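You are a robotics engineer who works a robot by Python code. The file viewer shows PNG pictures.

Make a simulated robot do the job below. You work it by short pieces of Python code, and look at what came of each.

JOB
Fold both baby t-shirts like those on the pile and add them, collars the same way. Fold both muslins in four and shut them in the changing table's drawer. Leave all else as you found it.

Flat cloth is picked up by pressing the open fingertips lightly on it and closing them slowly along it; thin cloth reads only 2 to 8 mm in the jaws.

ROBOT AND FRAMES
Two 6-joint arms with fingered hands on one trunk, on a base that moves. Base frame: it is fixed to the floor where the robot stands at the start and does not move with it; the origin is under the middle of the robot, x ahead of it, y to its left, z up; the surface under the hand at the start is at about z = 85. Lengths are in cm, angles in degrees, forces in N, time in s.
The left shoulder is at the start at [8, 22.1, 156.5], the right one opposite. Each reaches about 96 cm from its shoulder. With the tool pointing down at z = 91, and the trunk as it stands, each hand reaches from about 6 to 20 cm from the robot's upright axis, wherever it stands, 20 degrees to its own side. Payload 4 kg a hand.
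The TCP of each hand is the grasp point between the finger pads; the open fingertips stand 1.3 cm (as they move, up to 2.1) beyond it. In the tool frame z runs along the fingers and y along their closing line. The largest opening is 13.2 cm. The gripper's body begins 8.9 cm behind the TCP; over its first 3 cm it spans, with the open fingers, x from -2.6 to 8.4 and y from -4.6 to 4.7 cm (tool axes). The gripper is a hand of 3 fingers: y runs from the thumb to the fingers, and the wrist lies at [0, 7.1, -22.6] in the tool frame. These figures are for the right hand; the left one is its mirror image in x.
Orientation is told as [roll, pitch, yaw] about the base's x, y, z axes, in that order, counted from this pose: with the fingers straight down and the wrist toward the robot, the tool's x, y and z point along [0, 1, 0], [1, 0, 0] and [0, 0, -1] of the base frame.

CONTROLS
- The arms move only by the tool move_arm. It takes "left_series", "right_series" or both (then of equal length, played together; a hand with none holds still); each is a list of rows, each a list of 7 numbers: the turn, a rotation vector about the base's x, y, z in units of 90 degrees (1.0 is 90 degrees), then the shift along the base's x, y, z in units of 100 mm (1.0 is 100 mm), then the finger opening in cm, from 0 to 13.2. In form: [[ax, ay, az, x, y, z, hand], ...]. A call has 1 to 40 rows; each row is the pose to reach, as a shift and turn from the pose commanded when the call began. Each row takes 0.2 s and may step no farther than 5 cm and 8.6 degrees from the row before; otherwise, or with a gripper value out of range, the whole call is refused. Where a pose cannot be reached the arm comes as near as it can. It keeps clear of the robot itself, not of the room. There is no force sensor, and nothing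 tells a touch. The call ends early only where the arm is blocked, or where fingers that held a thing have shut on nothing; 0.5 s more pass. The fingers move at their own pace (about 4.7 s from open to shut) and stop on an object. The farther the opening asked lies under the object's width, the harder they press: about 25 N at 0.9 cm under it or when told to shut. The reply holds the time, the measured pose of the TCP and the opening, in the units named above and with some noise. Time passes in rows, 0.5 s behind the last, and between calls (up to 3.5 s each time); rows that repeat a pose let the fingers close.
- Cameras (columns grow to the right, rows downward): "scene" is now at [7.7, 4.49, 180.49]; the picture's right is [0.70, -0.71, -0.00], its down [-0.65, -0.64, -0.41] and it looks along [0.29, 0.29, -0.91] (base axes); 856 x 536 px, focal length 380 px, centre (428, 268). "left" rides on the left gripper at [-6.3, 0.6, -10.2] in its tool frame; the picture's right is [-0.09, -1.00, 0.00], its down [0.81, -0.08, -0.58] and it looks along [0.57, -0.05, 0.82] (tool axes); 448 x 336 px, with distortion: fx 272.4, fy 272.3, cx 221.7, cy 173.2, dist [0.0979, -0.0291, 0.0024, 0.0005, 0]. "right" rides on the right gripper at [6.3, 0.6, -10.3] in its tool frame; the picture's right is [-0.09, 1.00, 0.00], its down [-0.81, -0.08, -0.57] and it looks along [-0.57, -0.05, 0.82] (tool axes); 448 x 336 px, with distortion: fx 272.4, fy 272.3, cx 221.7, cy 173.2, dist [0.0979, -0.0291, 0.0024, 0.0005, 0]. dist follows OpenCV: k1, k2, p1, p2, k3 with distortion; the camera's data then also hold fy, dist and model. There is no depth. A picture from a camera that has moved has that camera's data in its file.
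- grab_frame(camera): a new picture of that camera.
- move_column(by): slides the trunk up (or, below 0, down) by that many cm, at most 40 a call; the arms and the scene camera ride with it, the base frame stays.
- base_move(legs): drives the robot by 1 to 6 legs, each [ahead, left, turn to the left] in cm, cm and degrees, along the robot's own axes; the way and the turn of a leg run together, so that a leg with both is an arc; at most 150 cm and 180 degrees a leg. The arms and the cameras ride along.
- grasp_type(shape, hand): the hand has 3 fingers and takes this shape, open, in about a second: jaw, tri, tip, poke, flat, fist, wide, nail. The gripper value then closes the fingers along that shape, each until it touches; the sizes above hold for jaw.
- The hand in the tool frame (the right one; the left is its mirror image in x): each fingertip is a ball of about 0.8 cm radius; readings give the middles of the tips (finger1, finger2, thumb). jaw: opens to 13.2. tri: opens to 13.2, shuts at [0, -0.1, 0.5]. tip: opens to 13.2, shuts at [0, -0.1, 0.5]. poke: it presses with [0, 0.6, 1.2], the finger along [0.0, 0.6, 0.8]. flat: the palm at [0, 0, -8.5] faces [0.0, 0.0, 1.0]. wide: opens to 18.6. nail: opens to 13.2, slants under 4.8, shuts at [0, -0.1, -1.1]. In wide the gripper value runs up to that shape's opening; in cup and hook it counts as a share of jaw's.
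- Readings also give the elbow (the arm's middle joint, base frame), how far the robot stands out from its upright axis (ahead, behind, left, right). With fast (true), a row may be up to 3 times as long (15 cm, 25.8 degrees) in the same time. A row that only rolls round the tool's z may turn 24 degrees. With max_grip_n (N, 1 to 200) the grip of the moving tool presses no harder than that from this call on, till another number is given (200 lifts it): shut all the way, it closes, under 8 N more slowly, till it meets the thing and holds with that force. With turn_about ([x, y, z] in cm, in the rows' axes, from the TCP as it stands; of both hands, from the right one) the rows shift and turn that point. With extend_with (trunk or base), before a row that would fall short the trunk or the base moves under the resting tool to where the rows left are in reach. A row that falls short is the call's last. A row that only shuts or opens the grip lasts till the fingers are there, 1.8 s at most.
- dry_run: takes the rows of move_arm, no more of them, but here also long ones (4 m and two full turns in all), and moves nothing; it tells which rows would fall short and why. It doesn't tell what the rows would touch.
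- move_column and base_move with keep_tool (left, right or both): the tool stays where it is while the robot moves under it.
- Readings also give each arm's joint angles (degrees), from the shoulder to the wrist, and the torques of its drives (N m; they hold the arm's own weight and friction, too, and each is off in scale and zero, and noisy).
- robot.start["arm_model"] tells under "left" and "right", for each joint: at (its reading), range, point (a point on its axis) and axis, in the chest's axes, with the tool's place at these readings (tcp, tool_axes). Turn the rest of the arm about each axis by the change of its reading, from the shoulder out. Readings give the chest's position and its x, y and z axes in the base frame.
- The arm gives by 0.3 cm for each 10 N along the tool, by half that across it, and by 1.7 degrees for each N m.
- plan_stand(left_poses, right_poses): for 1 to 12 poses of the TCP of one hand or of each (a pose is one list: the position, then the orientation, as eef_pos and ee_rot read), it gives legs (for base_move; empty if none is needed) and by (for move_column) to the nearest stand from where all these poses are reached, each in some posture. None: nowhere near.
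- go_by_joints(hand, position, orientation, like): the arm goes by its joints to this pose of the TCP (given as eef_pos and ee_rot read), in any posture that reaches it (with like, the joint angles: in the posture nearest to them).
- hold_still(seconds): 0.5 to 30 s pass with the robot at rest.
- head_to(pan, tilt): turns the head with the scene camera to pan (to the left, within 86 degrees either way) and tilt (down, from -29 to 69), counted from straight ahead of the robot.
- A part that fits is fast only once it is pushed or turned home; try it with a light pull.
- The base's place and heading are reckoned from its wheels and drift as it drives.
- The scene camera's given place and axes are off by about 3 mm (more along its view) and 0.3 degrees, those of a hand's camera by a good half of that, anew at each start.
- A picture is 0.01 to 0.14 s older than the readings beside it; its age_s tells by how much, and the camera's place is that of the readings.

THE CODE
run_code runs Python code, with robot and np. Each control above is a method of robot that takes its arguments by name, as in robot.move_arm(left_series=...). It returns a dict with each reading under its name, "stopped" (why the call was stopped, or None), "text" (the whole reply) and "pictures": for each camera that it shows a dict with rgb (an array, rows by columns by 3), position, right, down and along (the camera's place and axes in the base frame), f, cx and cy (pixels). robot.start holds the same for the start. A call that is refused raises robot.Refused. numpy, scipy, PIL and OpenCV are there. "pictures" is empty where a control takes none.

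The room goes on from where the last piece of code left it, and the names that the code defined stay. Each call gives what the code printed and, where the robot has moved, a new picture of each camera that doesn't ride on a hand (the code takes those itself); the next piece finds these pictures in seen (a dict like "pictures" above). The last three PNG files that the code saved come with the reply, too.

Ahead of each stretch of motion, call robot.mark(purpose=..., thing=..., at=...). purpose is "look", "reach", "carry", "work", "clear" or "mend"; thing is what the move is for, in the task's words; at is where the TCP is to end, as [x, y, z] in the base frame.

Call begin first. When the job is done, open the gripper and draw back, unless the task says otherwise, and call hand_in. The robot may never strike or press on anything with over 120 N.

Request:
begin()

```text
The code runs in /workdir/runs/start0.
time_s: 0.0
left_eef_pos: [40.29, 54.78, 89.82]
left_ee_rot: [-0.1, 0.1, 0.0]
left_grip_width: 13.18
left_shape: jaw
left_fingertips: [[-1.15, 7.41, 0.49], [1.22, 7.51, 0.55], [-0.03, -7.52, 0.41]]
left_joint angles: [39.8, 23.1, 0.0, 54.7, -25.7, -108.7, -41.3]
left_joint torques: [0.76, 14.01, 0.62, 8.48, -0.42, -0.57, 0.11]
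left_elbow: [22.0, 33.7, 123.5]
right_eef_pos: [48.71, 6.69, 94.49]
right_ee_rot: [-0.1, 0.0, 0.0]
right_grip_width: 13.18
right_shape: jaw
right_fingertips: [[1.18, 7.39, 0.53], [-1.28, 7.38, 0.5], [0.01, -7.49, 0.36]]
right_joint angles: [-31.1, 30.3, 0.0, 51.2, 21.5, -115.4, 34.4]
right_joint torques: [-0.61, 17.04, 0.44, 6.98, 0.28, -0.36, 0.01]
right_elbow: [27.0, -10.6, 126.0]
trunk travel left (down, up): [-81.7, 2.3]
robot x, y, heading: [-0.17, -0.05, -0.0]
stands out: [62.0, 29.0, 60.0, 32.0]
chest position: [0.4, 0.25, 156.48]
chest axes: [[1.0, 0.0, -0.0026], [0.0, 1.0, -0.0016], [0.0026, 0.0016, 1.0]]
head pan, tilt: [44.7, 65.8]
at 0 s; pictures: scene
```

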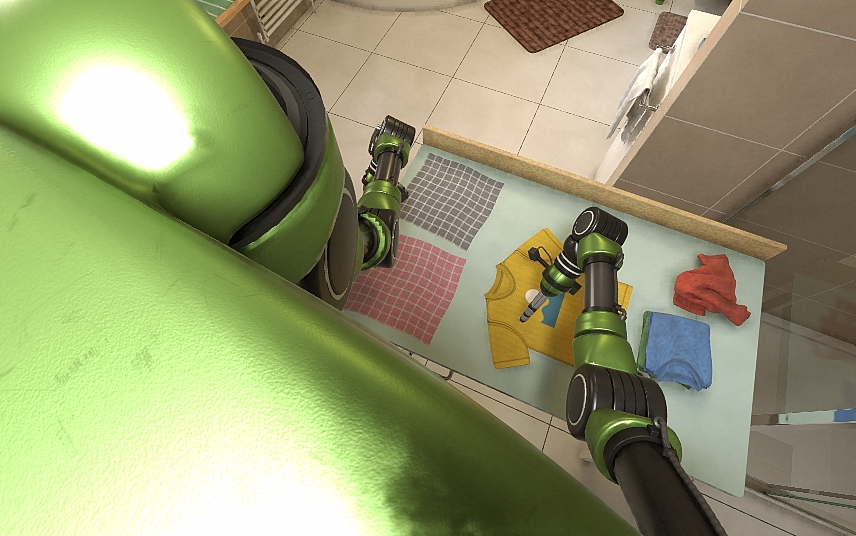

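```python
import json, os
s=robot.start
for k,v in s.items():
    if k not in('pictures','text'): print(k, v)
print({k:{a:(b if a!='rgb' else b.shape) for a,b in v.items()} for k,v in s['pictures'].items()})
print([m for m in dir(robot) if not m.startswith('_')])
print(os.getcwd(), os.listdir('.'))
```

```text
stopped None
time_s 0.0
left_eef_pos [40.29, 54.78, 89.82]
left_ee_rot [-0.1, 0.1, 0.0]
left_grip_width 13.18
left_shape jaw
left_fingertips [[-1.15, 7.41, 0.49], [1.22, 7.51, 0.55], [-0.03, -7.52, 0.41]]
left_joint angles [39.8, 23.1, 0.0, 54.7, -25.7, -108.7, -41.3]
left_joint torques [0.76, 14.01, 0.62, 8.48, -0.42, -0.57, 0.11]
left_elbow [22.0, 33.7, 123.5]
right_eef_pos [48.71, 6.69, 94.49]
right_ee_rot [-0.1, 0.0, 0.0]
right_grip_width 13.18
right_shape jaw
right_fingertips [[1.18, 7.39, 0.53], [-1.28, 7.38, 0.5], [0.01, -7.49, 0.36]]
right_joint angles [-31.1, 30.3, 0.0, 51.2, 21.5, -115.4, 34.4]
right_joint torques [-0.61, 17.04, 0.44, 6.98, 0.28, -0.36, 0.01]
right_elbow [27.0, -10.6, 126.0]
trunk travel left (down, up) [-81.7, 2.3]
robot x, y, heading [-0.17, -0.05, -0.0]
stands out [62.0, 29.0, 60.0, 32.0]
chest position [0.4, 0.25, 156.48]
chest axes [[1.0, 0.0, -0.0026], [0.0, 1.0, -0.0016], [0.0026, 0.0016, 1.0]]
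head pan, tilt [44.7, 65.8]
arm_model {'left': {'at': [39.77, 23.13, 0.0, 54.73, -25.7, -108.69, -41.32], 'range': [[-107.0, 107.0], [-66.0, 124.0], [0.0, 0.0], [2.0, 147.0], [-164.0, 164.0], [-115.0, 115.0], [-172.0, 172.0]], 'point': [[7.57, 21.81, 10.43], [7.6, 21.83, 0.07], [11.02, 24.67, -10.26], [21.69, 33.54, -32.87], [29.31, 39.88, -38.85], [46.8, 54.44, -43.67], [42.32, 54.45, -49.05]], 'axis': [[-0.0026, -0.0016, 1.0], [0.6398, -0.7686, 0.0004], [0.0, 0.0, 0.0], [0.6398, -0.7686, 0.0004], [-0.7519, -0.6258, 0.2073], [0.5075, -0.7502, -0.4238], [0.6395, -0.0017, 0.7688]], 'slides': [False, False, False, False, False, False, False], 'tcp': [39.83, 54.49, -66.26], 'tool_axes': [[0.0001, 1.0, 0.002], [1.0, -0.0002, 0.0042], [0.0042, 0.002, -1.0]]}, 'right': {'at': [-31.06, 30.29, 0.0, 51.19, 21.53, -115.44, 34.41], 'range': [[-107.0, 107.0], [-66.0, 124.0], [0.0, 0.0], [2.0, 147.0], [-164.0, 164.0], [-115.0, 115.0], [-172.0, 172.0]], 'point': [[7.57, -22.35, 10.36], [7.6, -22.34, 0.0], [12.48, -19.39, -9.7], [26.69, -10.84, -30.4], [35.49, -5.53, -35.74], [55.2, 6.34, -39.12], [50.72, 6.35, -44.5]], 'axis': [[0.0026, 0.0016, -1.0], [0.516, -0.8566, -0.0001], [0.0, 0.0, 0.0], [0.516, -0.8566, -0.0001], [0.8475, 0.5105, -0.1451], [0.4344, -0.8243, -0.3631], [-0.6395, 0.0017, -0.7688]], 'slides': [False, False, False, False, False, False, False], 'tcp': [48.23, 6.39, -61.71], 'tool_axes': [[0.0002, 1.0, 0.0021], [1.0, -0.0002, 0.0043], [0.0043, 0.0021, -1.0]]}}
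{'scene': {'position': array([  7.7 ,   4.49, 180.49]), 'right': array([ 7.040e-01, -7.102e-01, -7.000e-04]), 'down': array([-0.649 , -0.643 , -0.4066]), 'along': array([ 0.2883,  0.2867, -0.9136]), 'f': 380.2, 'cx': 428.0, 'cy': 268.0, 'age_s': 0.129, 'rgb': (536, 856, 3)}, 'right': {'position': array([ 49.33,  12.97, 104.73]), 'right': array([ 0.9957, -0.0934, -0.0011]), 'down': array([-0.0756, -0.8136,  0.5766]), 'along': array([-0.0547, -0.574 , -0.8171]), 'f': 272.4, 'cx': 221.7, 'cy': 173.2, 'fy': 272.3, 'dist': array([ 0.0979, -0.0291,  0.0024,  0.0005,  0.    ]), 'model': 'radial', 'age_s': 0.128, 'rgb': (336, 448, 3)}, 'left': {'position': array([ 40.83,  48.52, 100.14]), 'right': array([-0.9958, -0.0917,  0.0013]), 'down': array([-0.0744,  0.8156,  0.5738]), 'along': array([-0.0538,  0.5713, -0.819 ]), 'f': 272.4, 'cx': 221.7, 'cy': 173.2, 'fy': 272.3, 'dist': array([ 0.0979, -0.0291,  0.0024,  0.0005,  0.    ]), 'model': 'radial', 'age_s': 0.132, 'rgb': (336, 448, 3)}}
['Refused', 'start']
/workdir/runs/start0 ['now.json', '.link', '.new', '.mark', '.shown', 'printed.txt', 'pics']
at 0 s; pictures: none, as the robot has not moved
```

```python
import cv2
from PIL import Image
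from scipy.spatial.transform import Rotation as Rot
def save(p,name,scale=2,crop=None):
    im=p['rgb'] if isinstance(p,dict) else p
    if crop is not None:
        x0,y0,x1,y1=crop; im=im[y0:y1,x0:x1]
    im=cv2.resize(im,None,fx=scale,fy=scale,interpolation=cv2.INTER_CUBIC)
    Image.fromarray(im).save(name)
def ray(p,u,v):
    if 'dist' in p:
        K=np.array([[p['f'],0,p['cx']],[0,p['fy'],p['cy']],[0,0,1]])
        x,y=cv2.undistortPoints(np.array([[[u,v]]],float),K,np.array(p['dist']))[0,0]
    else:
        x,y=(u-p['cx'])/p['f'],(v-p['cy'])/p['f']
    return np.array(p['right'])*x+np.array(p['down'])*y+np.array(p['along'])
def px2w(p,u,v,z=85.0):
    d=ray(p,u,v); o=np.array(p['position']); return o+d*(z-o[2])/d[2]
def w2px(p,P):
    P=np.asarray(P,float); d=P-np.array(p['position'])
    z=d@np.array(p['along']); x=d@np.array(p['right'])/z; y=d@np.array(p['down'])/z
    if 'dist' in p:
        k1,k2,p1,p2,k3=p['dist']; r2=x*x+y*y; rad=1+k1*r2+k2*r2*r2+k3*r2**3
        xd=x*rad+2*p1*x*y+p2*(r2+2*x*x); yd=y*rad+p1*(r2+2*y*y)+2*p2*x*y
        u=xd*p['f']+p['cx']; v=yd*p['fy']+p['cy']
        bad=(z<=0)|(r2>2.0)
        return np.stack([np.where(bad,-1e4,u),np.where(bad,-1e4,v)],-1)
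    return np.stack([np.where(z<=0,-1e4,x*p['f']+p['cx']),np.where(z<=0,-1e4,y*p['f']+p['cy'])],-1)
def ortho(p,name=None,xr=(15,85),yr=(-65,75),z=85.0,s=10,grid=10,marks=()):
    # top view: x up, y to the left
    H=int((xr[1]-xr[0])*s); W=int((yr[1]-yr[0])*s)
    X,Y=np.meshgrid(xr[1]-(np.arange(H)+.5)/s, yr[1]-(np.arange(W)+.5)/s, indexing='ij')
    uv=w2px(p,np.stack([X,Y,np.full_like(X,z)],-1)).astype(np.float32)
    im=cv2.remap(p['rgb'],uv[...,0],uv[...,1],cv2.INTER_CUBIC)
    raw=im.copy()
    if grid:
        ov=im.copy()
        for x in np.arange(np.ceil(xr[0]/grid)*grid,xr[1],grid):
            r=int((xr[1]-x)*s); cv2.line(ov,(0,r),(W,r),(255,255,255),1)
        for y in np.arange(np.ceil(yr[0]/grid)*grid,yr[1],grid):
            c=int((yr[1]-y)*s); cv2.line(ov,(c,0),(c,H),(255,255,255),1)
        im=cv2.addWeighted(im,.65,ov,.35,0)
        for x in np.arange(np.ceil(xr[0]/grid)*grid,xr[1],grid):
            r=int((xr[1]-x)*s); cv2.putText(im,'%g'%x,(2,r-2),0,.45,(255,0,255),1,cv2.LINE_AA)
        for y in np.arange(np.ceil(yr[0]/grid)*grid,yr[1],grid):
            c=int((yr[1]-y)*s); cv2.putText(im,'%g'%y,(c+2,12),0,.45,(255,0,255),1,cv2.LINE_AA)
    for m in marks:
        cv2.drawMarker(im,(int((yr[1]-m[1])*s),int((xr[1]-m[0])*s)),(0,0,0),cv2.MARKER_CROSS,10,1)
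    if name: Image.fromarray(im).save(name)
    return raw
P0=robot.start['pictures']['scene']
ortho(P0,'o0.png')
robot.mark(purpose='look',thing='the changing table',at=[48.7,6.7,94.5])
r=robot.head_to(pan=0,tilt=62)
print(r['text'])
save(robot.start['pictures']['right'],'hr.png'); save(robot.start['pictures']['left'],'hl.png')
```

```text
time_s: 1.5
left_eef_pos: [40.25, 54.74, 89.79]
left_ee_rot: [-0.1, 0.1, 0.0]
left_grip_width: 13.18
left_shape: jaw
left_fingertips: [[-1.15, 7.41, 0.49], [1.22, 7.51, 0.55], [-0.03, -7.52, 0.41]]
left_joint angles: [39.8, 23.1, 0.0, 54.7, -25.7, -108.7, -41.3]
left_joint torques: [0.44, 13.98, 0.71, 8.53, -0.42, -0.6, 0.1]
left_elbow: [22.0, 33.7, 123.5]
right_eef_pos: [48.69, 6.67, 94.5]
right_ee_rot: [-0.1, 0.1, 0.0]
right_grip_width: 13.18
right_shape: jaw
right_fingertips: [[1.18, 7.39, 0.53], [-1.28, 7.38, 0.5], [0.01, -7.49, 0.36]]
right_joint angles: [-31.1, 30.3, 0.0, 51.2, 21.5, -115.5, 34.5]
right_joint torques: [0.25, 17.23, -0.03, 7.03, 0.19, -0.44, -0.07]
right_elbow: [27.0, -10.6, 126.0]
trunk travel left (down, up): [-81.7, 2.3]
robot x, y, heading: [-0.17, -0.05, -0.0]
stands out: [62.0, 29.0, 60.0, 32.0]
chest position: [0.4, 0.25, 156.48]
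chest axes: [[1.0, 0.0, -0.0026], [0.0, 1.0, -0.0016], [0.0026, 0.0016, 1.0]]
head pan, tilt: [-0.1, 62.0]
at 2 s; pictures: scene, o0.png, hr.png, hl.png
```

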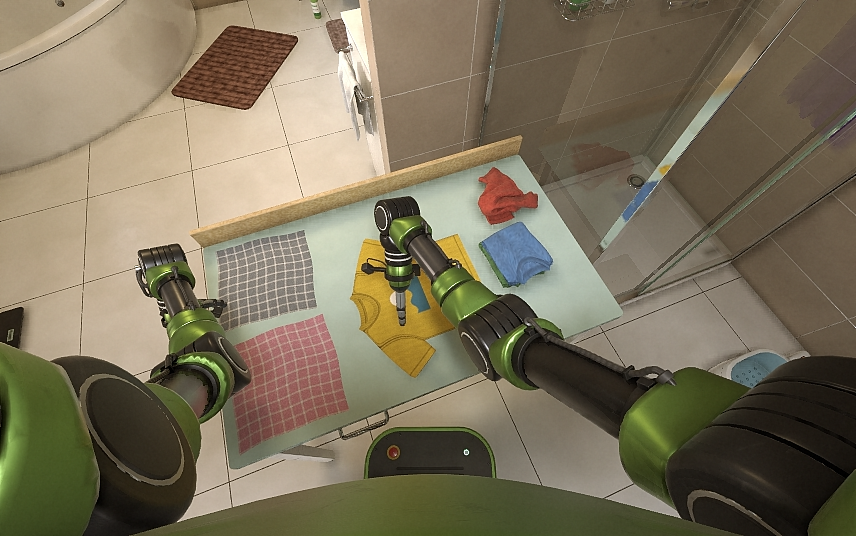

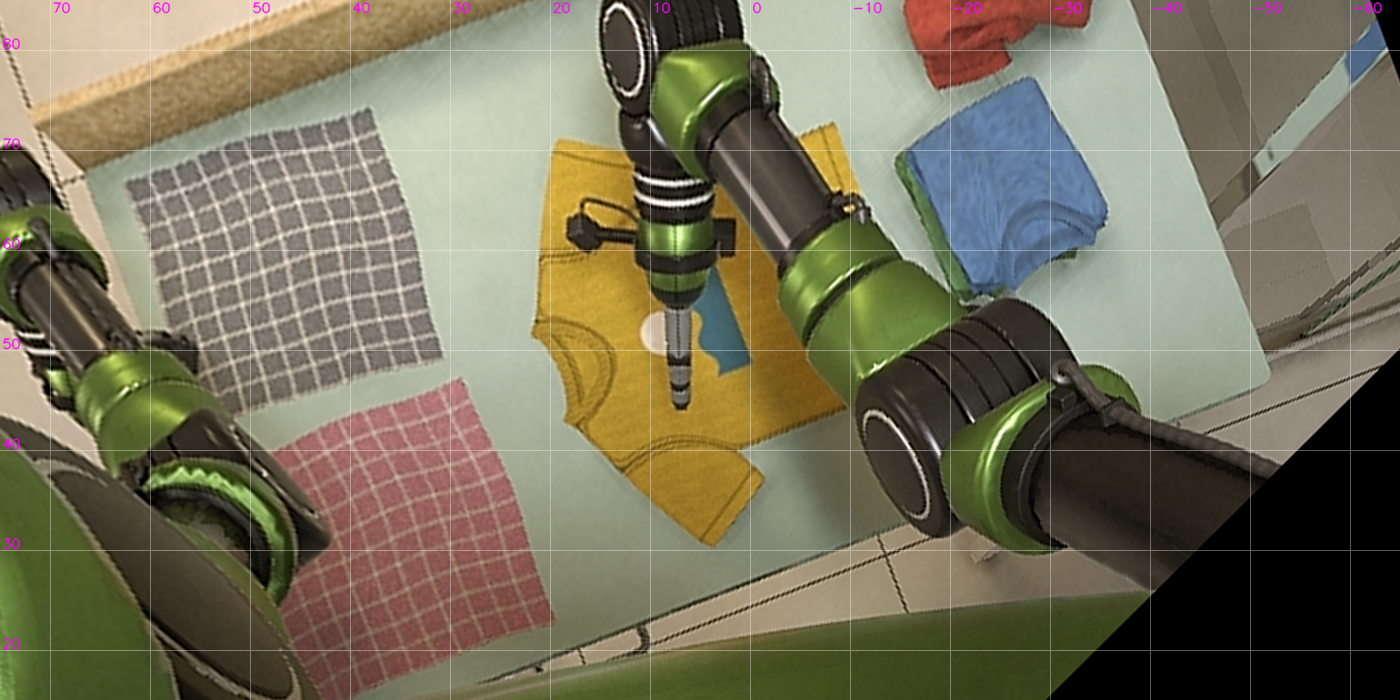

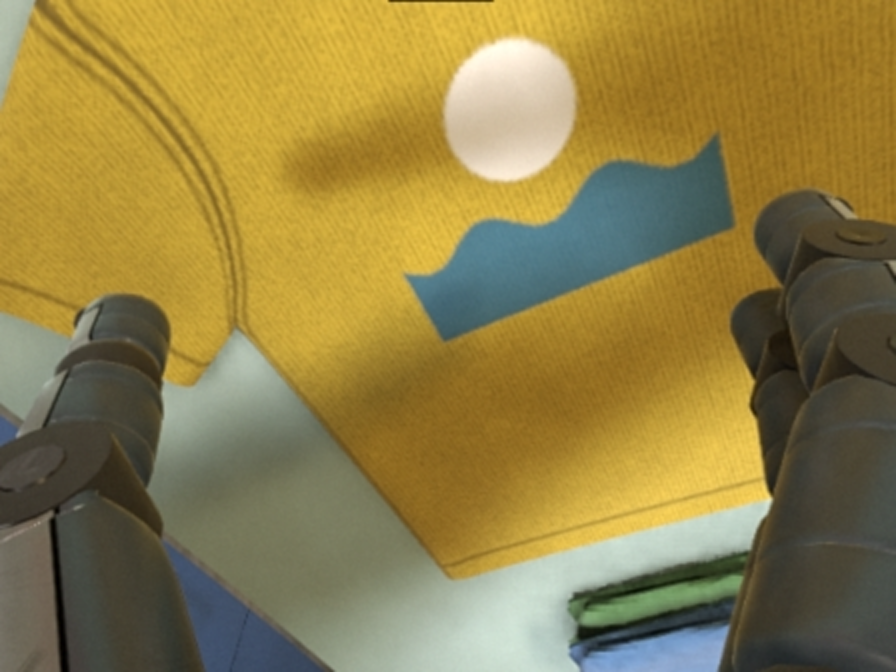

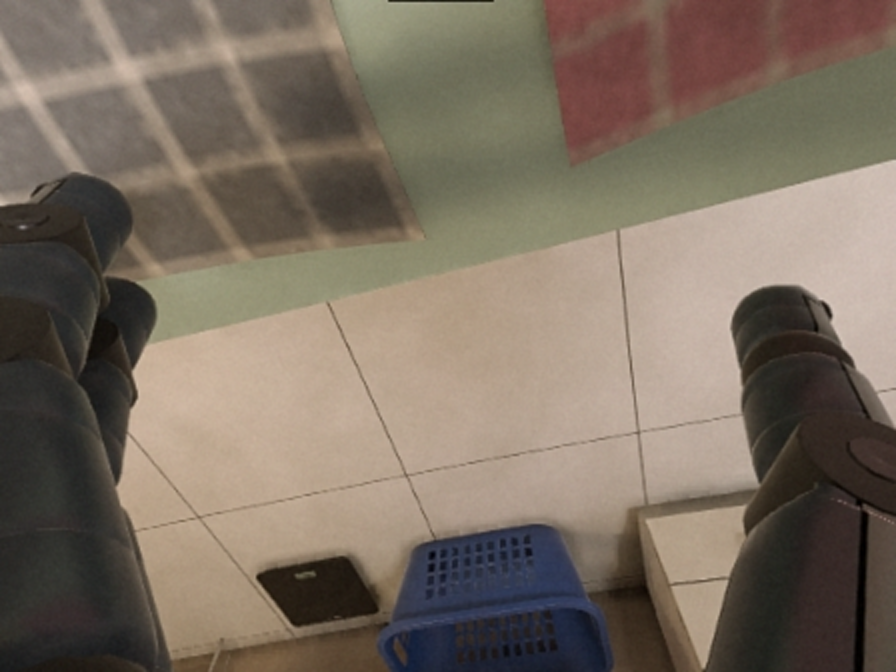

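```python
P1=seen['scene']
print({a:b for a,b in P1.items() if a!='rgb'})
save(P1,'a.png',6,(450,130,640,330))
ortho(P1,'b.png',xr=(0,110),yr=(-65,75),s=9)
save(P1,'c.png',4,(200,360,520,500))
```

```text
{'position': array([  9.9 ,   0.29, 180.91]), 'right': array([-9.0e-04, -1.0e+00,  1.6e-03]), 'down': array([-0.8839,  0.    , -0.4676]), 'along': array([ 0.4676, -0.0019, -0.8839]), 'f': 380.2, 'cx': 428.0, 'cy': 268.0, 'age_s': 0.114}
at 2 s; pictures: a.png, b.png, c.png
```

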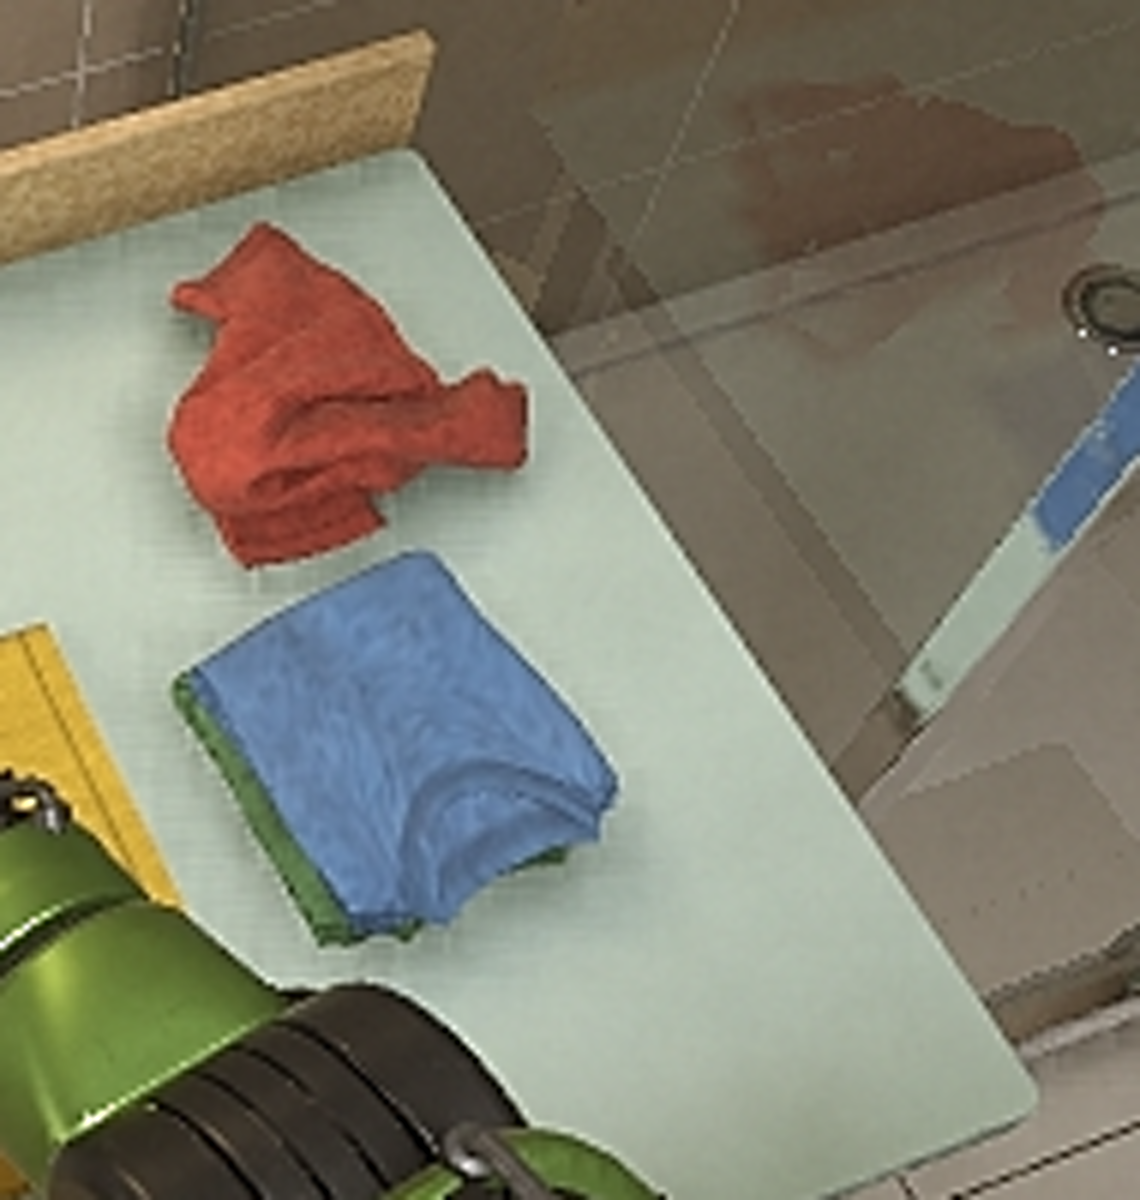

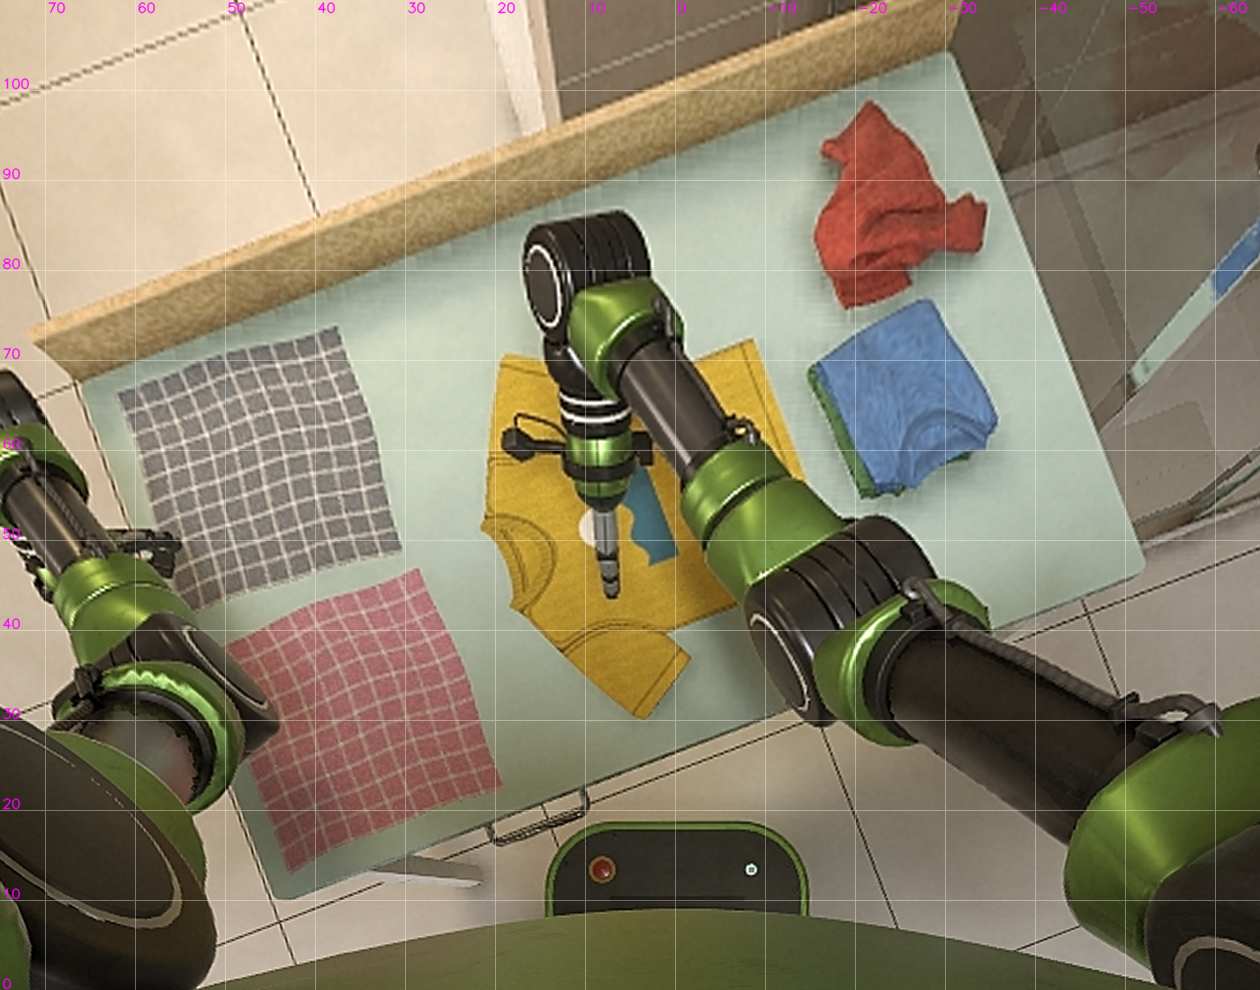

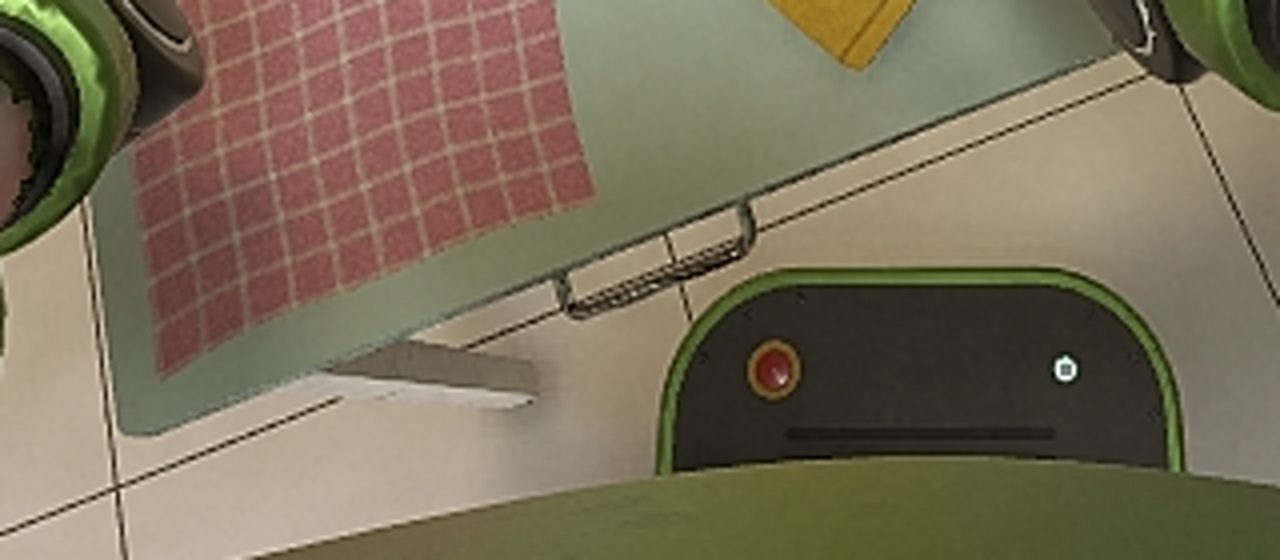

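```python
AM=robot.start['arm_model']
R0=np.array([[0,1,0],[1,0,0],[0,0,-1]],float).T   # columns: tool x,y,z at rpy 0
def rpy2R(r): return Rot.from_euler('xyz',r,degrees=True).as_matrix()@R0
def R2rpy(R): return Rot.from_matrix(R@R0.T).as_euler('xyz',degrees=True)
def rodr(a,t):
    K=np.array([[0,-a[2],a[1]],[a[2],0,-a[0]],[-a[1],a[0],0]]); return np.eye(3)+np.sin(t)*K+(1-np.cos(t))*K@K
JI=[0,1,3,4,5,6]
def fk(h,q,full=False):
    m=AM[h]; R=np.eye(3); t=np.zeros(3); pts=[]; axs=[]
    for i in JI:
        a=np.array(m['axis'][i]); a=a/np.linalg.norm(a); p=np.array(m['point'][i])
        pts.append(R@p+t); axs.append(R@a)
        Ri=rodr(a,np.radians(q[i]-m['at'][i])); t=R@(p-Ri@p)+t; R=R@Ri
    P=R@np.array(m['tcp'])+t; RT=R@np.array(m['tool_axes']).T
    return (P,RT,pts,axs) if full else (P,RT)
def ik(h,P,RT,q0,it=60,lim=True):
    q=np.array(q0,float); rg=np.array(AM[h]['range'])
    for k in range(it):
        p,R,pts,axs=fk(h,q,True)
        e=np.r_[P-p,20*Rot.from_matrix(RT@R.T).as_rotvec()]
        if np.linalg.norm(e)<1e-2: break
        J=np.array([np.r_[np.cross(a,p-o),20*a] for a,o in zip(axs,pts)]).T
        dq=J.T@np.linalg.solve(J@J.T+0.5*np.eye(6),e)
        n=np.abs(dq).max()
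        if n>0.3: dq*=0.3/n
        q[JI]+=np.degrees(dq)
        if lim: q=np.clip(q,rg[:,0],rg[:,1])
    return q,np.linalg.norm(e)
for h in('left','right'):
    p,R=fk(h,r[h+'_joint angles']); C=np.array(r['chest axes']).T
    print(h,C@p+np.array(r['chest position']),R2rpy(C@R))
# table edges
for n,(u,v) in dict(FL=(229,469),FR=(624,315),BR=(520,155),BL=(202,247),f1=(300,443.5),f2=(470,377)).items():
    print(n,px2w(P1,u,v).round(1))
# surface height by two views (right hand camera against the scene camera)
def tri(obs):
    A=np.zeros((3,3)); b=np.zeros(3)
    for p,u,v in obs:
        d=ray(p,u,v); d/=np.linalg.norm(d); M=np.eye(3)-np.outer(d,d); A+=M; b+=M@np.array(p['position'])
    X=np.linalg.solve(A,b); return X,[np.round(w2px(p,X)-[u,v],1) for p,u,v in obs]
HR=robot.start['pictures']['right']; HL=robot.start['pictures']['left']
save(P1,'a.png',8,(340,220,500,390))
ortho(HR,'b.png',xr=(25,80),yr=(-35,20),s=15,grid=5)
ortho(P1,'c.png',xr=(25,80),yr=(-35,20),s=15,grid=5)
```

```text
left [39.99749953 54.6179153  89.99213493] [-0.007691   -0.0380582   0.04104297]
right [48.45005415  6.54014961 94.6519602 ] [-0.07022281 -0.08040629 -0.0141248 ]
FL [10.  44.5 85. ]
FR [ 46.4 -52.5  85. ]
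BR [103.9 -31.1  85. ]
BL [67.6 66.4 85. ]
f1 [15.1 29.5 85. ]
f2 [ 30.1 -10.3  85. ]
at 2 s; pictures: a.png, b.png, c.png
```

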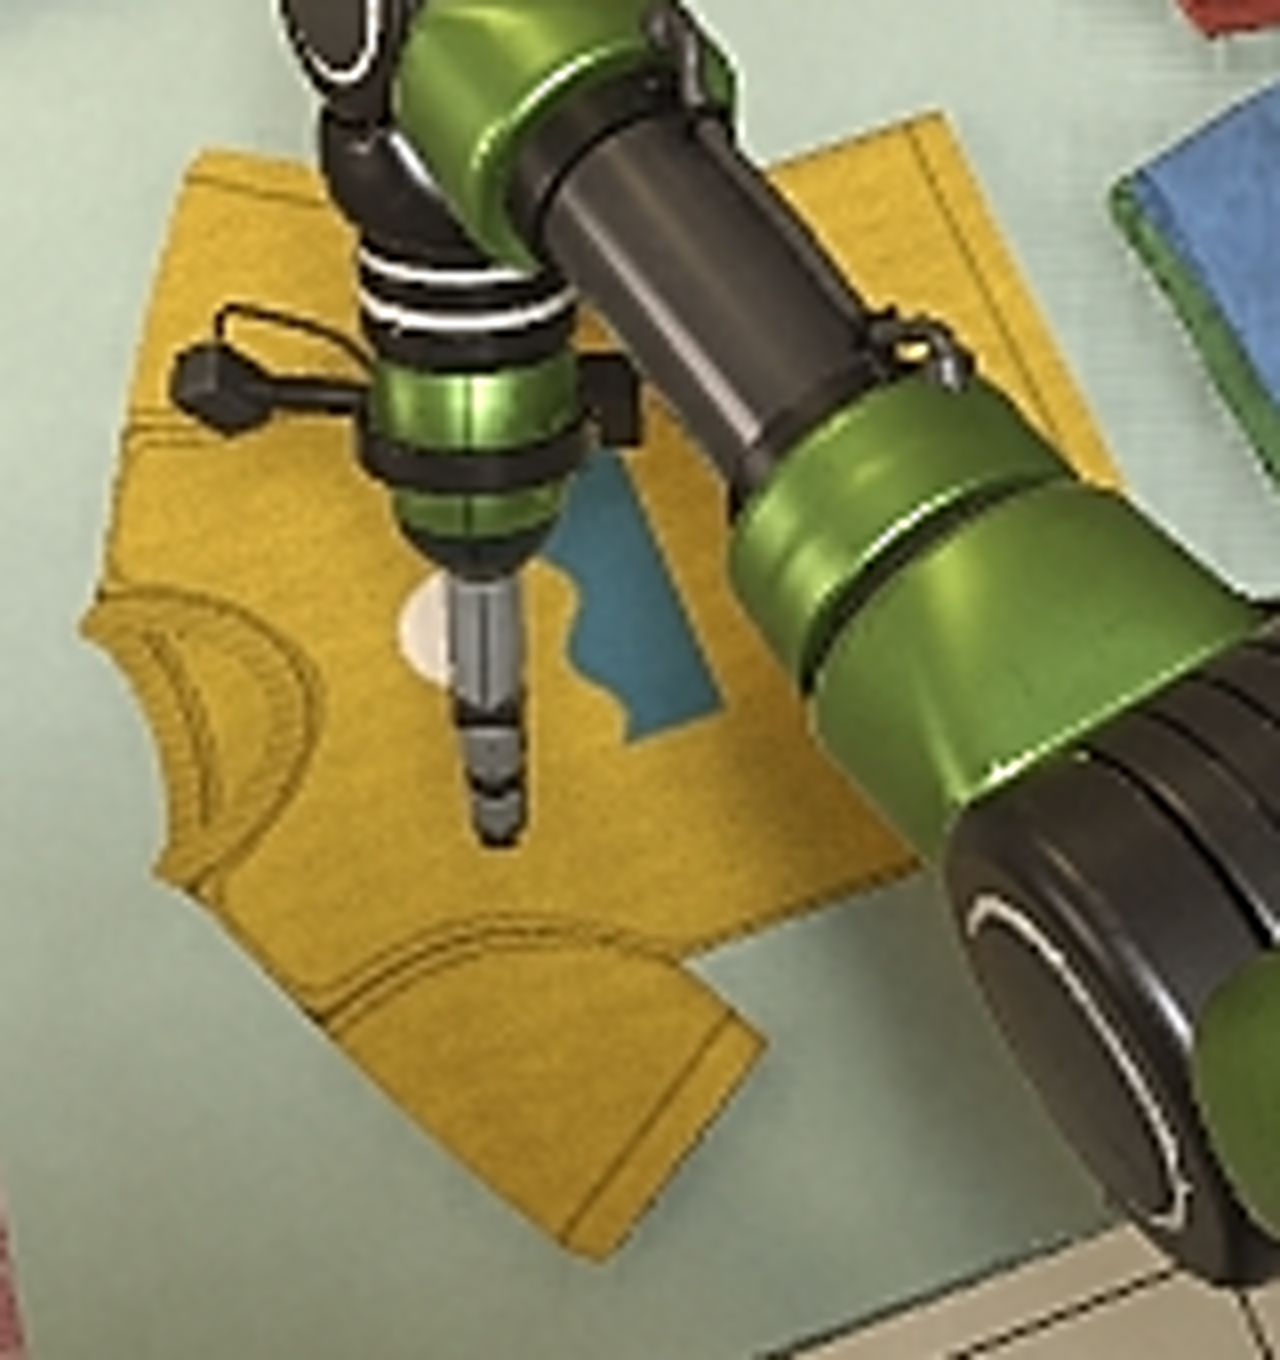

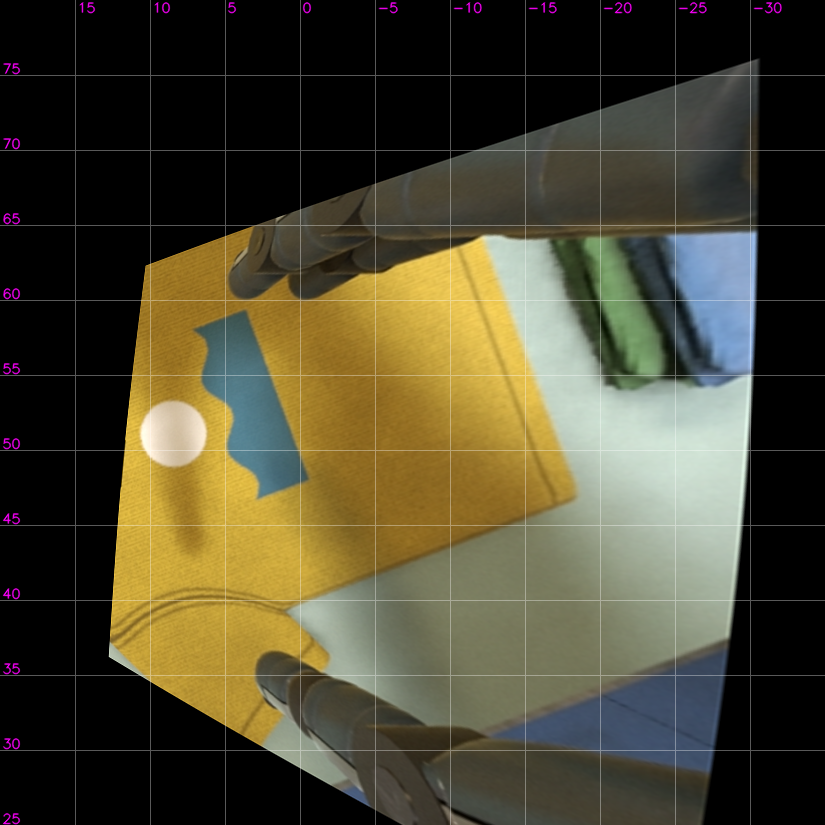

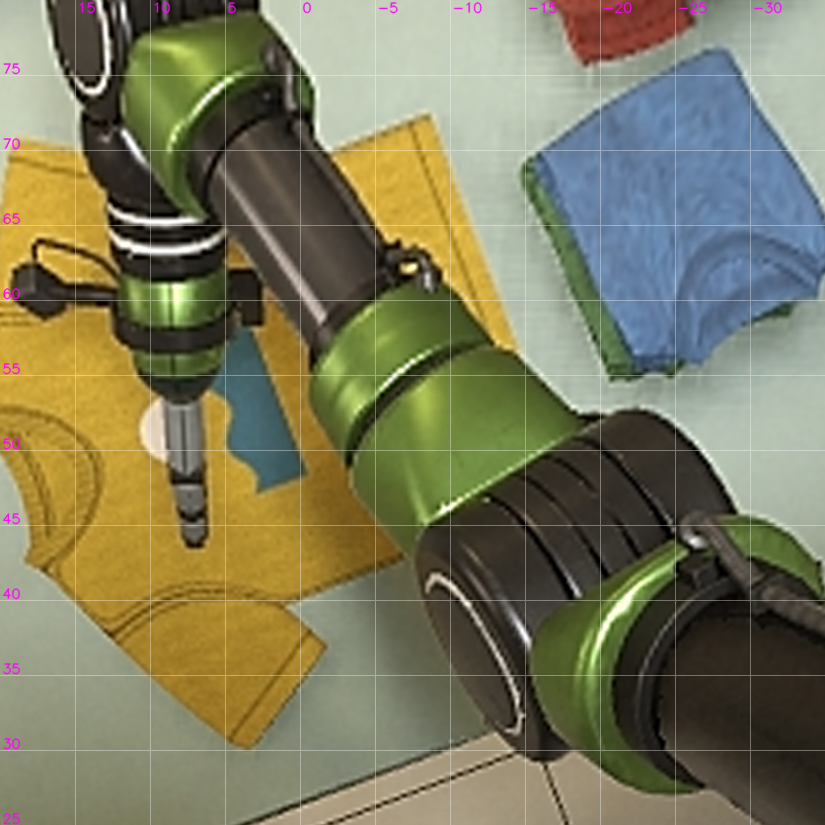

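```python
def sp(x,y,x0,y0,s): return (x0+(x+.5)/s-.5, y0+(y+.5)/s-.5)
print(tri([(HR,*sp(444,340,0,0,2)),(P1,*sp(722,707,340,220,8))]))
print(tri([(HR,*sp(404,272,0,0,2)),(P1,*sp(626,744,340,220,8))]))
print(tri([(HR,*sp(238,328,0,0,2)),(P1,*sp(684,955,340,220,8))]))
# analytic-ish IK by seeds
def seeds(h):
    s=1 if h=='left' else -1
    out=[]
    for j5 in(0,90,-90,150,-150):
        for j6 in(-70,50):
            for j7 in(-120,0,120):
                out.append([0,30,0,60,j5,j6,j7])
    return out
def allik(h,P,R):
    sols=[]
    for s in seeds(h):
        q,e=ik(h,P,R,s,40)
        if e<0.05 and not any(np.abs(q-x).max()<3 for x in sols): sols.append(q)
    return sols
for H in(156,142):
  for P in([35,-15,86],[52,-15,86],[72,-15,86],[52,5,86]):
    for yaw in(0,90,180,-90):
        sol=allik('right',np.array(P)-[0,0,H],rpy2R([0,0,yaw]))
        print(H,P,yaw,[q[JI].round().astype(int).tolist() for q in sol])
```

```text
(array([48.15964837, -0.33174399, 85.40075607]), [array([1.1, 0.7]), array([-0.2,  0.4])])
(array([46.88307319,  2.93141181, 85.21977597]), [array([1.5, 1.3]), array([-0.4,  0.4])])
(array([39.58629244,  0.98617184, 85.33809752]), [array([1.5, 1.3]), array([-0.4,  0.4])])
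156 [35, -15, 86] 0 []
156 [35, -15, 86] 90 [[-28, -9, 89, -35, -99, -62], [-28, -9, 89, 145, 99, 118]]
156 [35, -15, 86] 180 [[-20, -23, 100, -20, -40, -149], [-20, -23, 100, 160, 40, 31]]
156 [35, -15, 86] -90 [[0, -14, 93, 40, -81, 83], [0, -14, 93, -140, 81, -97]]
156 [52, -15, 86] 0 [[-8, 30, 37, 5, -107, 8]]
156 [52, -15, 86] 90 [[-18, 17, 57, -38, -89, -67], [-18, 17, 57, 142, 89, 113]]
156 [52, -15, 86] 180 [[-11, 2, 77, -11, -40, -163]]
156 [52, -15, 86] -90 [[0, 13, 64, 41, -79, 81], [0, 13, 64, -139, 79, -99]]
156 [72, -15, 86] 0 []
156 [72, -15, 86] 90 []
156 [72, -15, 86] 180 []
156 [72, -15, 86] -90 []
156 [52, 5, 86] 0 []
156 [52, 5, 86] 90 []
156 [52, 5, 86] 180 [[-36, 16, 59, -32, -46, -127], [-36, 16, 59, 148, 46, 53]]
156 [52, 5, 86] -90 [[-25, 21, 51, 42, -61, 97], [-25, 21, 51, -138, 61, -83]]
142 [35, -15, 86] 0 []
142 [35, -15, 86] 90 []
142 [35, -15, 86] 180 [[-20, -26, 125, -14, -62, -158]]
142 [35, -15, 86] -90 [[0, -16, 119, 41, -99, 98], [0, -16, 119, -139, 99, -82]]
142 [52, -15, 86] 0 []
142 [52, -15, 86] 90 [[-18, 13, 87, -40, -109, -83], [-18, 13, 87, 140, 109, 97]]
142 [52, -15, 86] 180 [[-11, 0, 103, -8, -64, -168]]
142 [52, -15, 86] -90 [[0, 10, 91, 40, -98, 97], [0, 10, 91, -140, 98, -83]]
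142 [72, -15, 86] 0 []
142 [72, -15, 86] 90 []
142 [72, -15, 86] 180 [[-7, 33, 56, -6, -50, -170]]
142 [72, -15, 86] -90 []
142 [52, 5, 86] 0 []
142 [52, 5, 86] 90 [[-38, 30, 62, -34, -115, -60], [-38, 30, 62, 146, 115, 120]]
142 [52, 5, 86] 180 [[-36, 13, 88, -24, -68, -141], [-36, 13, 87, 156, 68, 39]]
142 [52, 5, 86] -90 [[-25, 17, 82, 36, -81, 115], [-25, 17, 82, -144, 81, -65]]
at 2 s; pictures: none, as the robot has not moved
```

```python
from scipy.interpolate import PchipInterpolator
TH=20.6
def Rz(a): return Rot.from_euler('z',a,degrees=True).as_matrix()
def T2B(p,th=None): return Rz(TH if th is None else th)@np.asarray(p,float)
def B2T(p,th=None): return Rz(TH if th is None else th).T@np.asarray(p,float)
def pose(v,th=None):
    th=TH if th is None else th
    R=Rz(th)@Rot.from_rotvec(np.radians([-v[5],v[4],0])).as_matrix()@Rz(v[3])@R0
    return T2B(v[:3],th),R
ST={'r':r}; YAW={'left':0.,'right':0.}; GR={'left':13.2,'right':13.2}; TIPS=[]
def upd(x):
    ST['r']=x
    for h in('left','right'): TIPS.append((h,x[h+'_shape'],x[h+'_grip_width'],x[h+'_fingertips']))
    return x
def cur(h,th=None):
    th=TH if th is None else th
    x=ST['r']; P=B2T(x[h+'_eef_pos'],th); R=Rz(th).T@rpy2R(x[h+'_ee_rot'])
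    up=-R[:,2]; ax=np.cross([0,0,1],up); n=np.linalg.norm(ax); ang=np.arctan2(n,up[2])
    rv=ax/n*ang if n>1e-9 else np.zeros(3)
    Ry=Rot.from_rotvec(rv).as_matrix().T@R@R0.T; yaw=np.degrees(np.arctan2(Ry[1,0],Ry[0,0]))
    yaw+=360*np.round((YAW[h]-yaw)/360)
    return np.r_[P,yaw,np.degrees(rv[1]),-np.degrees(rv[0]),GR[h]]
def plan(L=None,R=None,v=3.5,w=7.5,gs=0.56,th=None,ease=True,start=None,hold=0):
    ks={h:np.array([cur(h,th) if start is None else start[h]]+[list(k) for k in K],float) for h,K in(('left',L),('right',R)) if K is not None}
    n=len(next(iter(ks.values())))
    seg=np.zeros(n-1)
    for k in ks.values():
        assert len(k)==n
        d=np.diff(k,axis=0); seg=np.maximum.reduce([seg,np.linalg.norm(d[:,:3],axis=1)/v,np.linalg.norm(d[:,3:6],axis=1)/w,np.abs(d[:,6])/gs])
    t=np.r_[0,np.cumsum(np.maximum(seg,.05))]; s=np.linspace(0,t[-1],600)
    D={h:PchipInterpolator(t,k)(s) for h,k in ks.items()}
    m=np.zeros(599)
    for k in D.values():
        d=np.diff(k,axis=0); m=np.maximum.reduce([m,np.linalg.norm(d[:,:3],axis=1)/v,np.linalg.norm(d[:,3:6],axis=1)/w,np.abs(d[:,6])/gs])
    M=np.r_[0,np.cumsum(m+1e-9)]; tot=M[-1]
    N=max(1,int(np.ceil(tot)))
    while True:
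        wt=np.ones(N)
        if ease and N>=3:
            wt[0]=.5; wt[-1]=.35
            if N>=5: wt[-2]=.7
        if wt.sum()>=tot: break
        N+=1
    ss=np.interp(np.cumsum(wt)/wt.sum()*tot,M,s)
    out={h:PchipInterpolator(t,k)(ss) for h,k in ks.items()}
    if hold: out={h:np.vstack([k]+[k[-1]]*hold) for h,k in out.items()}
    return out
def cat(*ps): return {h:np.vstack([p[h] for p in ps]) for h in ps[0]}
def last(p): return {h:k[-1] for h,k in p.items()}
def torows(pl,th=None):
    a={}
    for h,K in pl.items():
        x=ST['r']; P0_=np.array(x[h+'_eef_pos']); R0_=rpy2R(x[h+'_ee_rot']); rows=[]
        for k in K:
            P,R=pose(k,th); rv=Rot.from_matrix(R@R0_.T).as_rotvec()/(np.pi/2)
            rows.append([float(z) for z in np.r_[rv,(P-P0_)/10,np.clip(k[6],0,13.2)]])
        a[h+'_series']=rows
    return a
def chk(pl,th=None,dz=0,shift=(0,0,0),q0=None,verbose=True):
    x=ST['r']; C=np.array(x['chest axes']).T; c=np.array(x['chest position'])+[0,0,dz]+T2B(shift,th); Q={}
    for h,K in pl.items():
        q=np.array(x[h+'_joint angles'] if q0 is None else q0[h],float); qs=[]; es=[]; el=[]
        for k in K:
            P,R=pose(k,th); q,e=ik(h,C.T@(P-c),C.T@R,q,100); qs.append(q); es.append(e)
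            el.append(B2T(C@fk(h,q,True)[2][2]+c,th))
        qs=np.array(qs); Q[h]=qs
        if verbose: print(h,len(K),'rows; bad',[i for i,e in enumerate(es) if e>.1],'maxerr %.2f'%max(es),'min',qs.min(0)[JI].round(),'max',qs.max(0)[JI].round(),'step',(np.abs(np.diff(qs,axis=0)).max().round() if len(qs)>1 else 0),'elbow z',np.array(el)[:,2].min().round())
    return Q
def show(x=None):
    x=x or ST['r']
    print('t',x['time_s'],'stopped:',x['stopped'],'chest',B2T(x['chest position']).round(1))
    for h in('left','right'): print(' ',h,cur(h)[:6].round(2),'w',x[h+'_grip_width'],'q',x[h+'_joint angles'])
def run(pl,th=None,quiet=False,**kw):
    n=len(next(iter(pl.values())))
    nch=int(np.ceil(n/40)); b=np.linspace(0,n,nch+1).round().astype(int)
    for i,j in zip(b[:-1],b[1:]):
        sub={h:K[i:j] for h,K in pl.items()}
        x=upd(robot.move_arm(**torows(sub,th),**kw))
        for h,K in sub.items(): YAW[h]=K[-1][3]; GR[h]=K[-1][6]
        if x['stopped']: print('STOPPED',x['stopped']); break
    if not quiet: show(x)
    return x
def dry(pl,th=None):
    n=len(next(iter(pl.values()))); idx=np.unique(np.linspace(0,n-1,min(n,40)).round().astype(int))
    x=robot.dry_run(**torows({h:K[idx] for h,K in pl.items()},th)); print(x['text'][:900]); return x
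def mark(p,thing,at,th=None): robot.mark(purpose=p,thing=thing,at=[float(z) for z in T2B(at[:3],th).round(1)])
def grab(c): return robot.grab_frame(camera=c)['pictures'][c]
def tview(p):
    q=dict(p)
    for k in('position','right','down','along'): q[k]=B2T(p[k])
    return q
pl=plan(L=[[42,40,96,-60,-12,0,9],[34,17,103,-168,0,0,5]],R=[[44,-2,98,60,-12,0,9],[34,-17,103,168,0,0,5]],th=0)
Q=chk(pl,th=0); dry(pl,th=0)
print(Q['left'][-1].round(),Q['right'][-1].round())
```

```text
left 25 rows; bad [] maxerr 0.00 min [ -19.  -28.   58.  -39. -108. -148.] max [ 39.  22. 131. -21. -68. -44.] step 8.0 elbow z 119.0
right 25 rows; bad [0, 1, 2, 3, 4, 5, 6, 7, 8, 9, 10, 11] maxerr 6.29 min [ -38.  -28.   53.  -46. -115. -147.] max [-19.  30. 131.  19. -69.  31.] step 10.0 elbow z 119.0
right hand would fall short: row 1, 2, 3, 4, 5, 6, 7, 8, 9, 10, 11, 12, 13, 14, 15, 16, 17, 18, 19, 20, 21, 22, 23, 24, 25 (row 1: joint 5 at its end (1 is at the shoulder); short by 0.6 cm and 3.0 degrees; another posture of the arm reaches the last pose; with extend_with the robot looks for a place from which the rows are in reach)
left fingertips at the last pose, as now bent (base frame): [[26.4, 16.6, 102.7], [26.9, 14.2, 102.7], [41.3, 18.5, 102.7]]
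right fingertips at the last pose, as now bent (base frame): [[26.4, -16.7, 102.6], [26.9, -14.4, 102.6], [41.2, -18.6, 102.7]]
[ -19.  -28.    0.  131.  -21.  -69. -148.] [ -19.  -28.    0.  131.  -21.  -69. -147.]
at 2 s; pictures: scene
```

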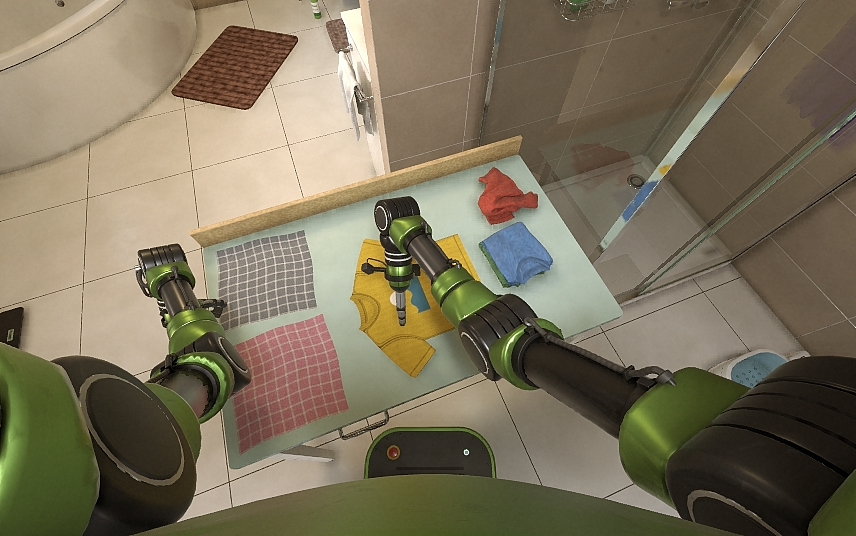

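```python
pl=plan(L=[[41.5,50,93,-15,-12,0,12],[41,34,99,-80,-18,0,9],[34,17,103,-168,0,0,4.5]],R=[[48.5,4,96,12,-14,0,12],[43,-7,100,80,-24,0,9],[34,-17,103,168,0,0,4.5]],th=0)
Q=chk(pl,th=0); d=dry(pl,th=0)
if 'short' not in d['text'].split('\n')[0] or 'no' in d['text'].split('\n')[0][:10]:
    mark('reach','yellow baby t-shirt',[34,-17,103],th=0)
    run(pl,th=0)
```

```text
left 26 rows; bad [] maxerr 0.01 min [ -19.  -28.   60.  -40. -108. -148.] max [ 39.  21. 131. -21. -68. -44.] step 11.0 elbow z 119.0
right 26 rows; bad [0, 1, 2, 3, 4, 5, 6, 7, 8, 9, 10] maxerr 3.29 min [ -40.  -28.   55.  -51. -115. -147.] max [-19.  28. 131.  19. -69.  33.] step 11.0 elbow z 119.0
right hand would fall short: row 1, 2, 3, 4, 5, 6, 7, 8, 9, 10, 11, 12, 13, 14, 15, 16, 17, 18, 19, 20, 21, 22, 23, 24, 25, 26 (row 1: joint 5 at its end (1 is at the shoulder); short by 0.5 cm and 2.0 degrees; another posture of the arm reaches the last pose; with extend_with the robot looks for a place from which the rows are in reach)
left fingertips at the last pose, as now bent (base frame): [[26.4, 16.6, 102.7], [26.9, 14.2, 102.7], [41.3, 18.5, 102.7]]
right fingertips at the last pose, as now bent (base frame): [[26.4, -16.7, 102.6], [26.9, -14.4, 102.6], [41.2, -18.6, 102.7]]
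at 2 s; pictures: scene
```

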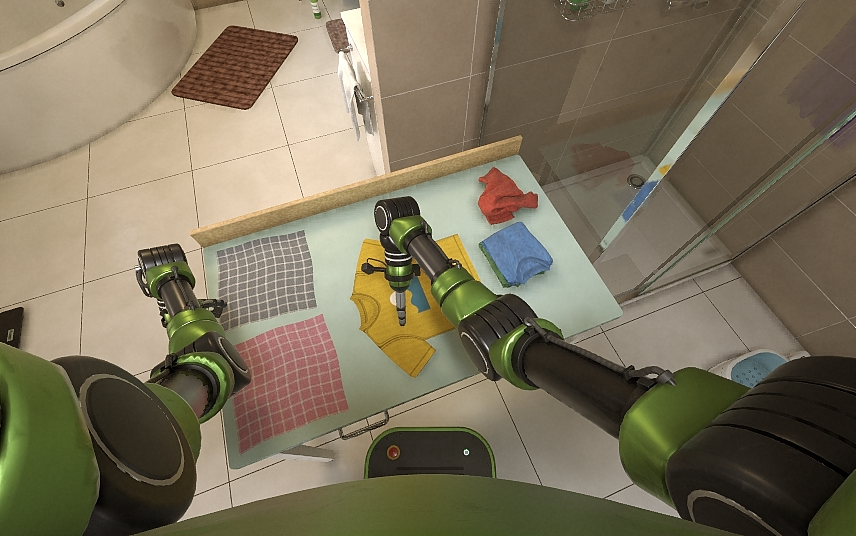

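```python
for keys in ([[48.9,6.5,94.5,1,-7,0,12.6],[48,3,95,25,-24,-8,11.5],[44,-7,98,85,-30,-8,9],[34,-17,103,168,0,0,4.5]],
             [[49.5,6.5,94.3,1,-8,-3,12.6],[49,3,94.5,25,-28,-12,11.5],[45,-7,97,90,-30,-8,9],[34,-17,103,168,0,0,4.5]]):
    pl=plan(L=[[41,54,91,-3,-5,0,12.7],[41.5,47,94,-25,-14,0,11.5],[41,33,99,-88,-18,0,9],[34,17,103,-168,0,0,4.5]],R=keys,th=0)
    Q=chk(pl,th=0); print(Q['right'][:,5].round())
```

```text
left 28 rows; bad [] maxerr 0.01 min [ -19.  -28.   57.  -40. -108. -148.] max [ 40.  22. 131. -21. -66. -43.] step 9.0 elbow z 119.0
right 28 rows; bad [] maxerr 0.00 min [ -37.  -28.   54.  -49. -114. -147.] max [-19.  29. 131.  20. -67.  35.] step 11.0 elbow z 119.0
[-114. -113. -111. -110. -109. -109. -109. -108. -108. -107. -105. -104.
 -101.  -99.  -96.  -92.  -89.  -86.  -83.  -79.  -76.  -73.  -70.  -68.
  -67.  -67.  -68.  -69.]
left 28 rows; bad [] maxerr 0.00 min [ -19.  -28.   57.  -40. -108. -148.] max [ 40.  22. 131. -21. -66. -42.] step 8.0 elbow z 119.0
right 28 rows; bad [] maxerr 0.01 min [ -37.  -28.   54.  -51. -114. -147.] max [-19.  29. 131.  20. -67.  34.] step 11.0 elbow z 119.0
[-114. -111. -109. -106. -104. -102. -102. -103. -103. -102. -101. -100.
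  -98.  -96.  -94.  -91.  -88.  -85.  -82.  -78.  -75.  -72.  -70.  -68.
  -67.  -67.  -68.  -69.]
at 2 s; pictures: none, as the robot has not moved
```

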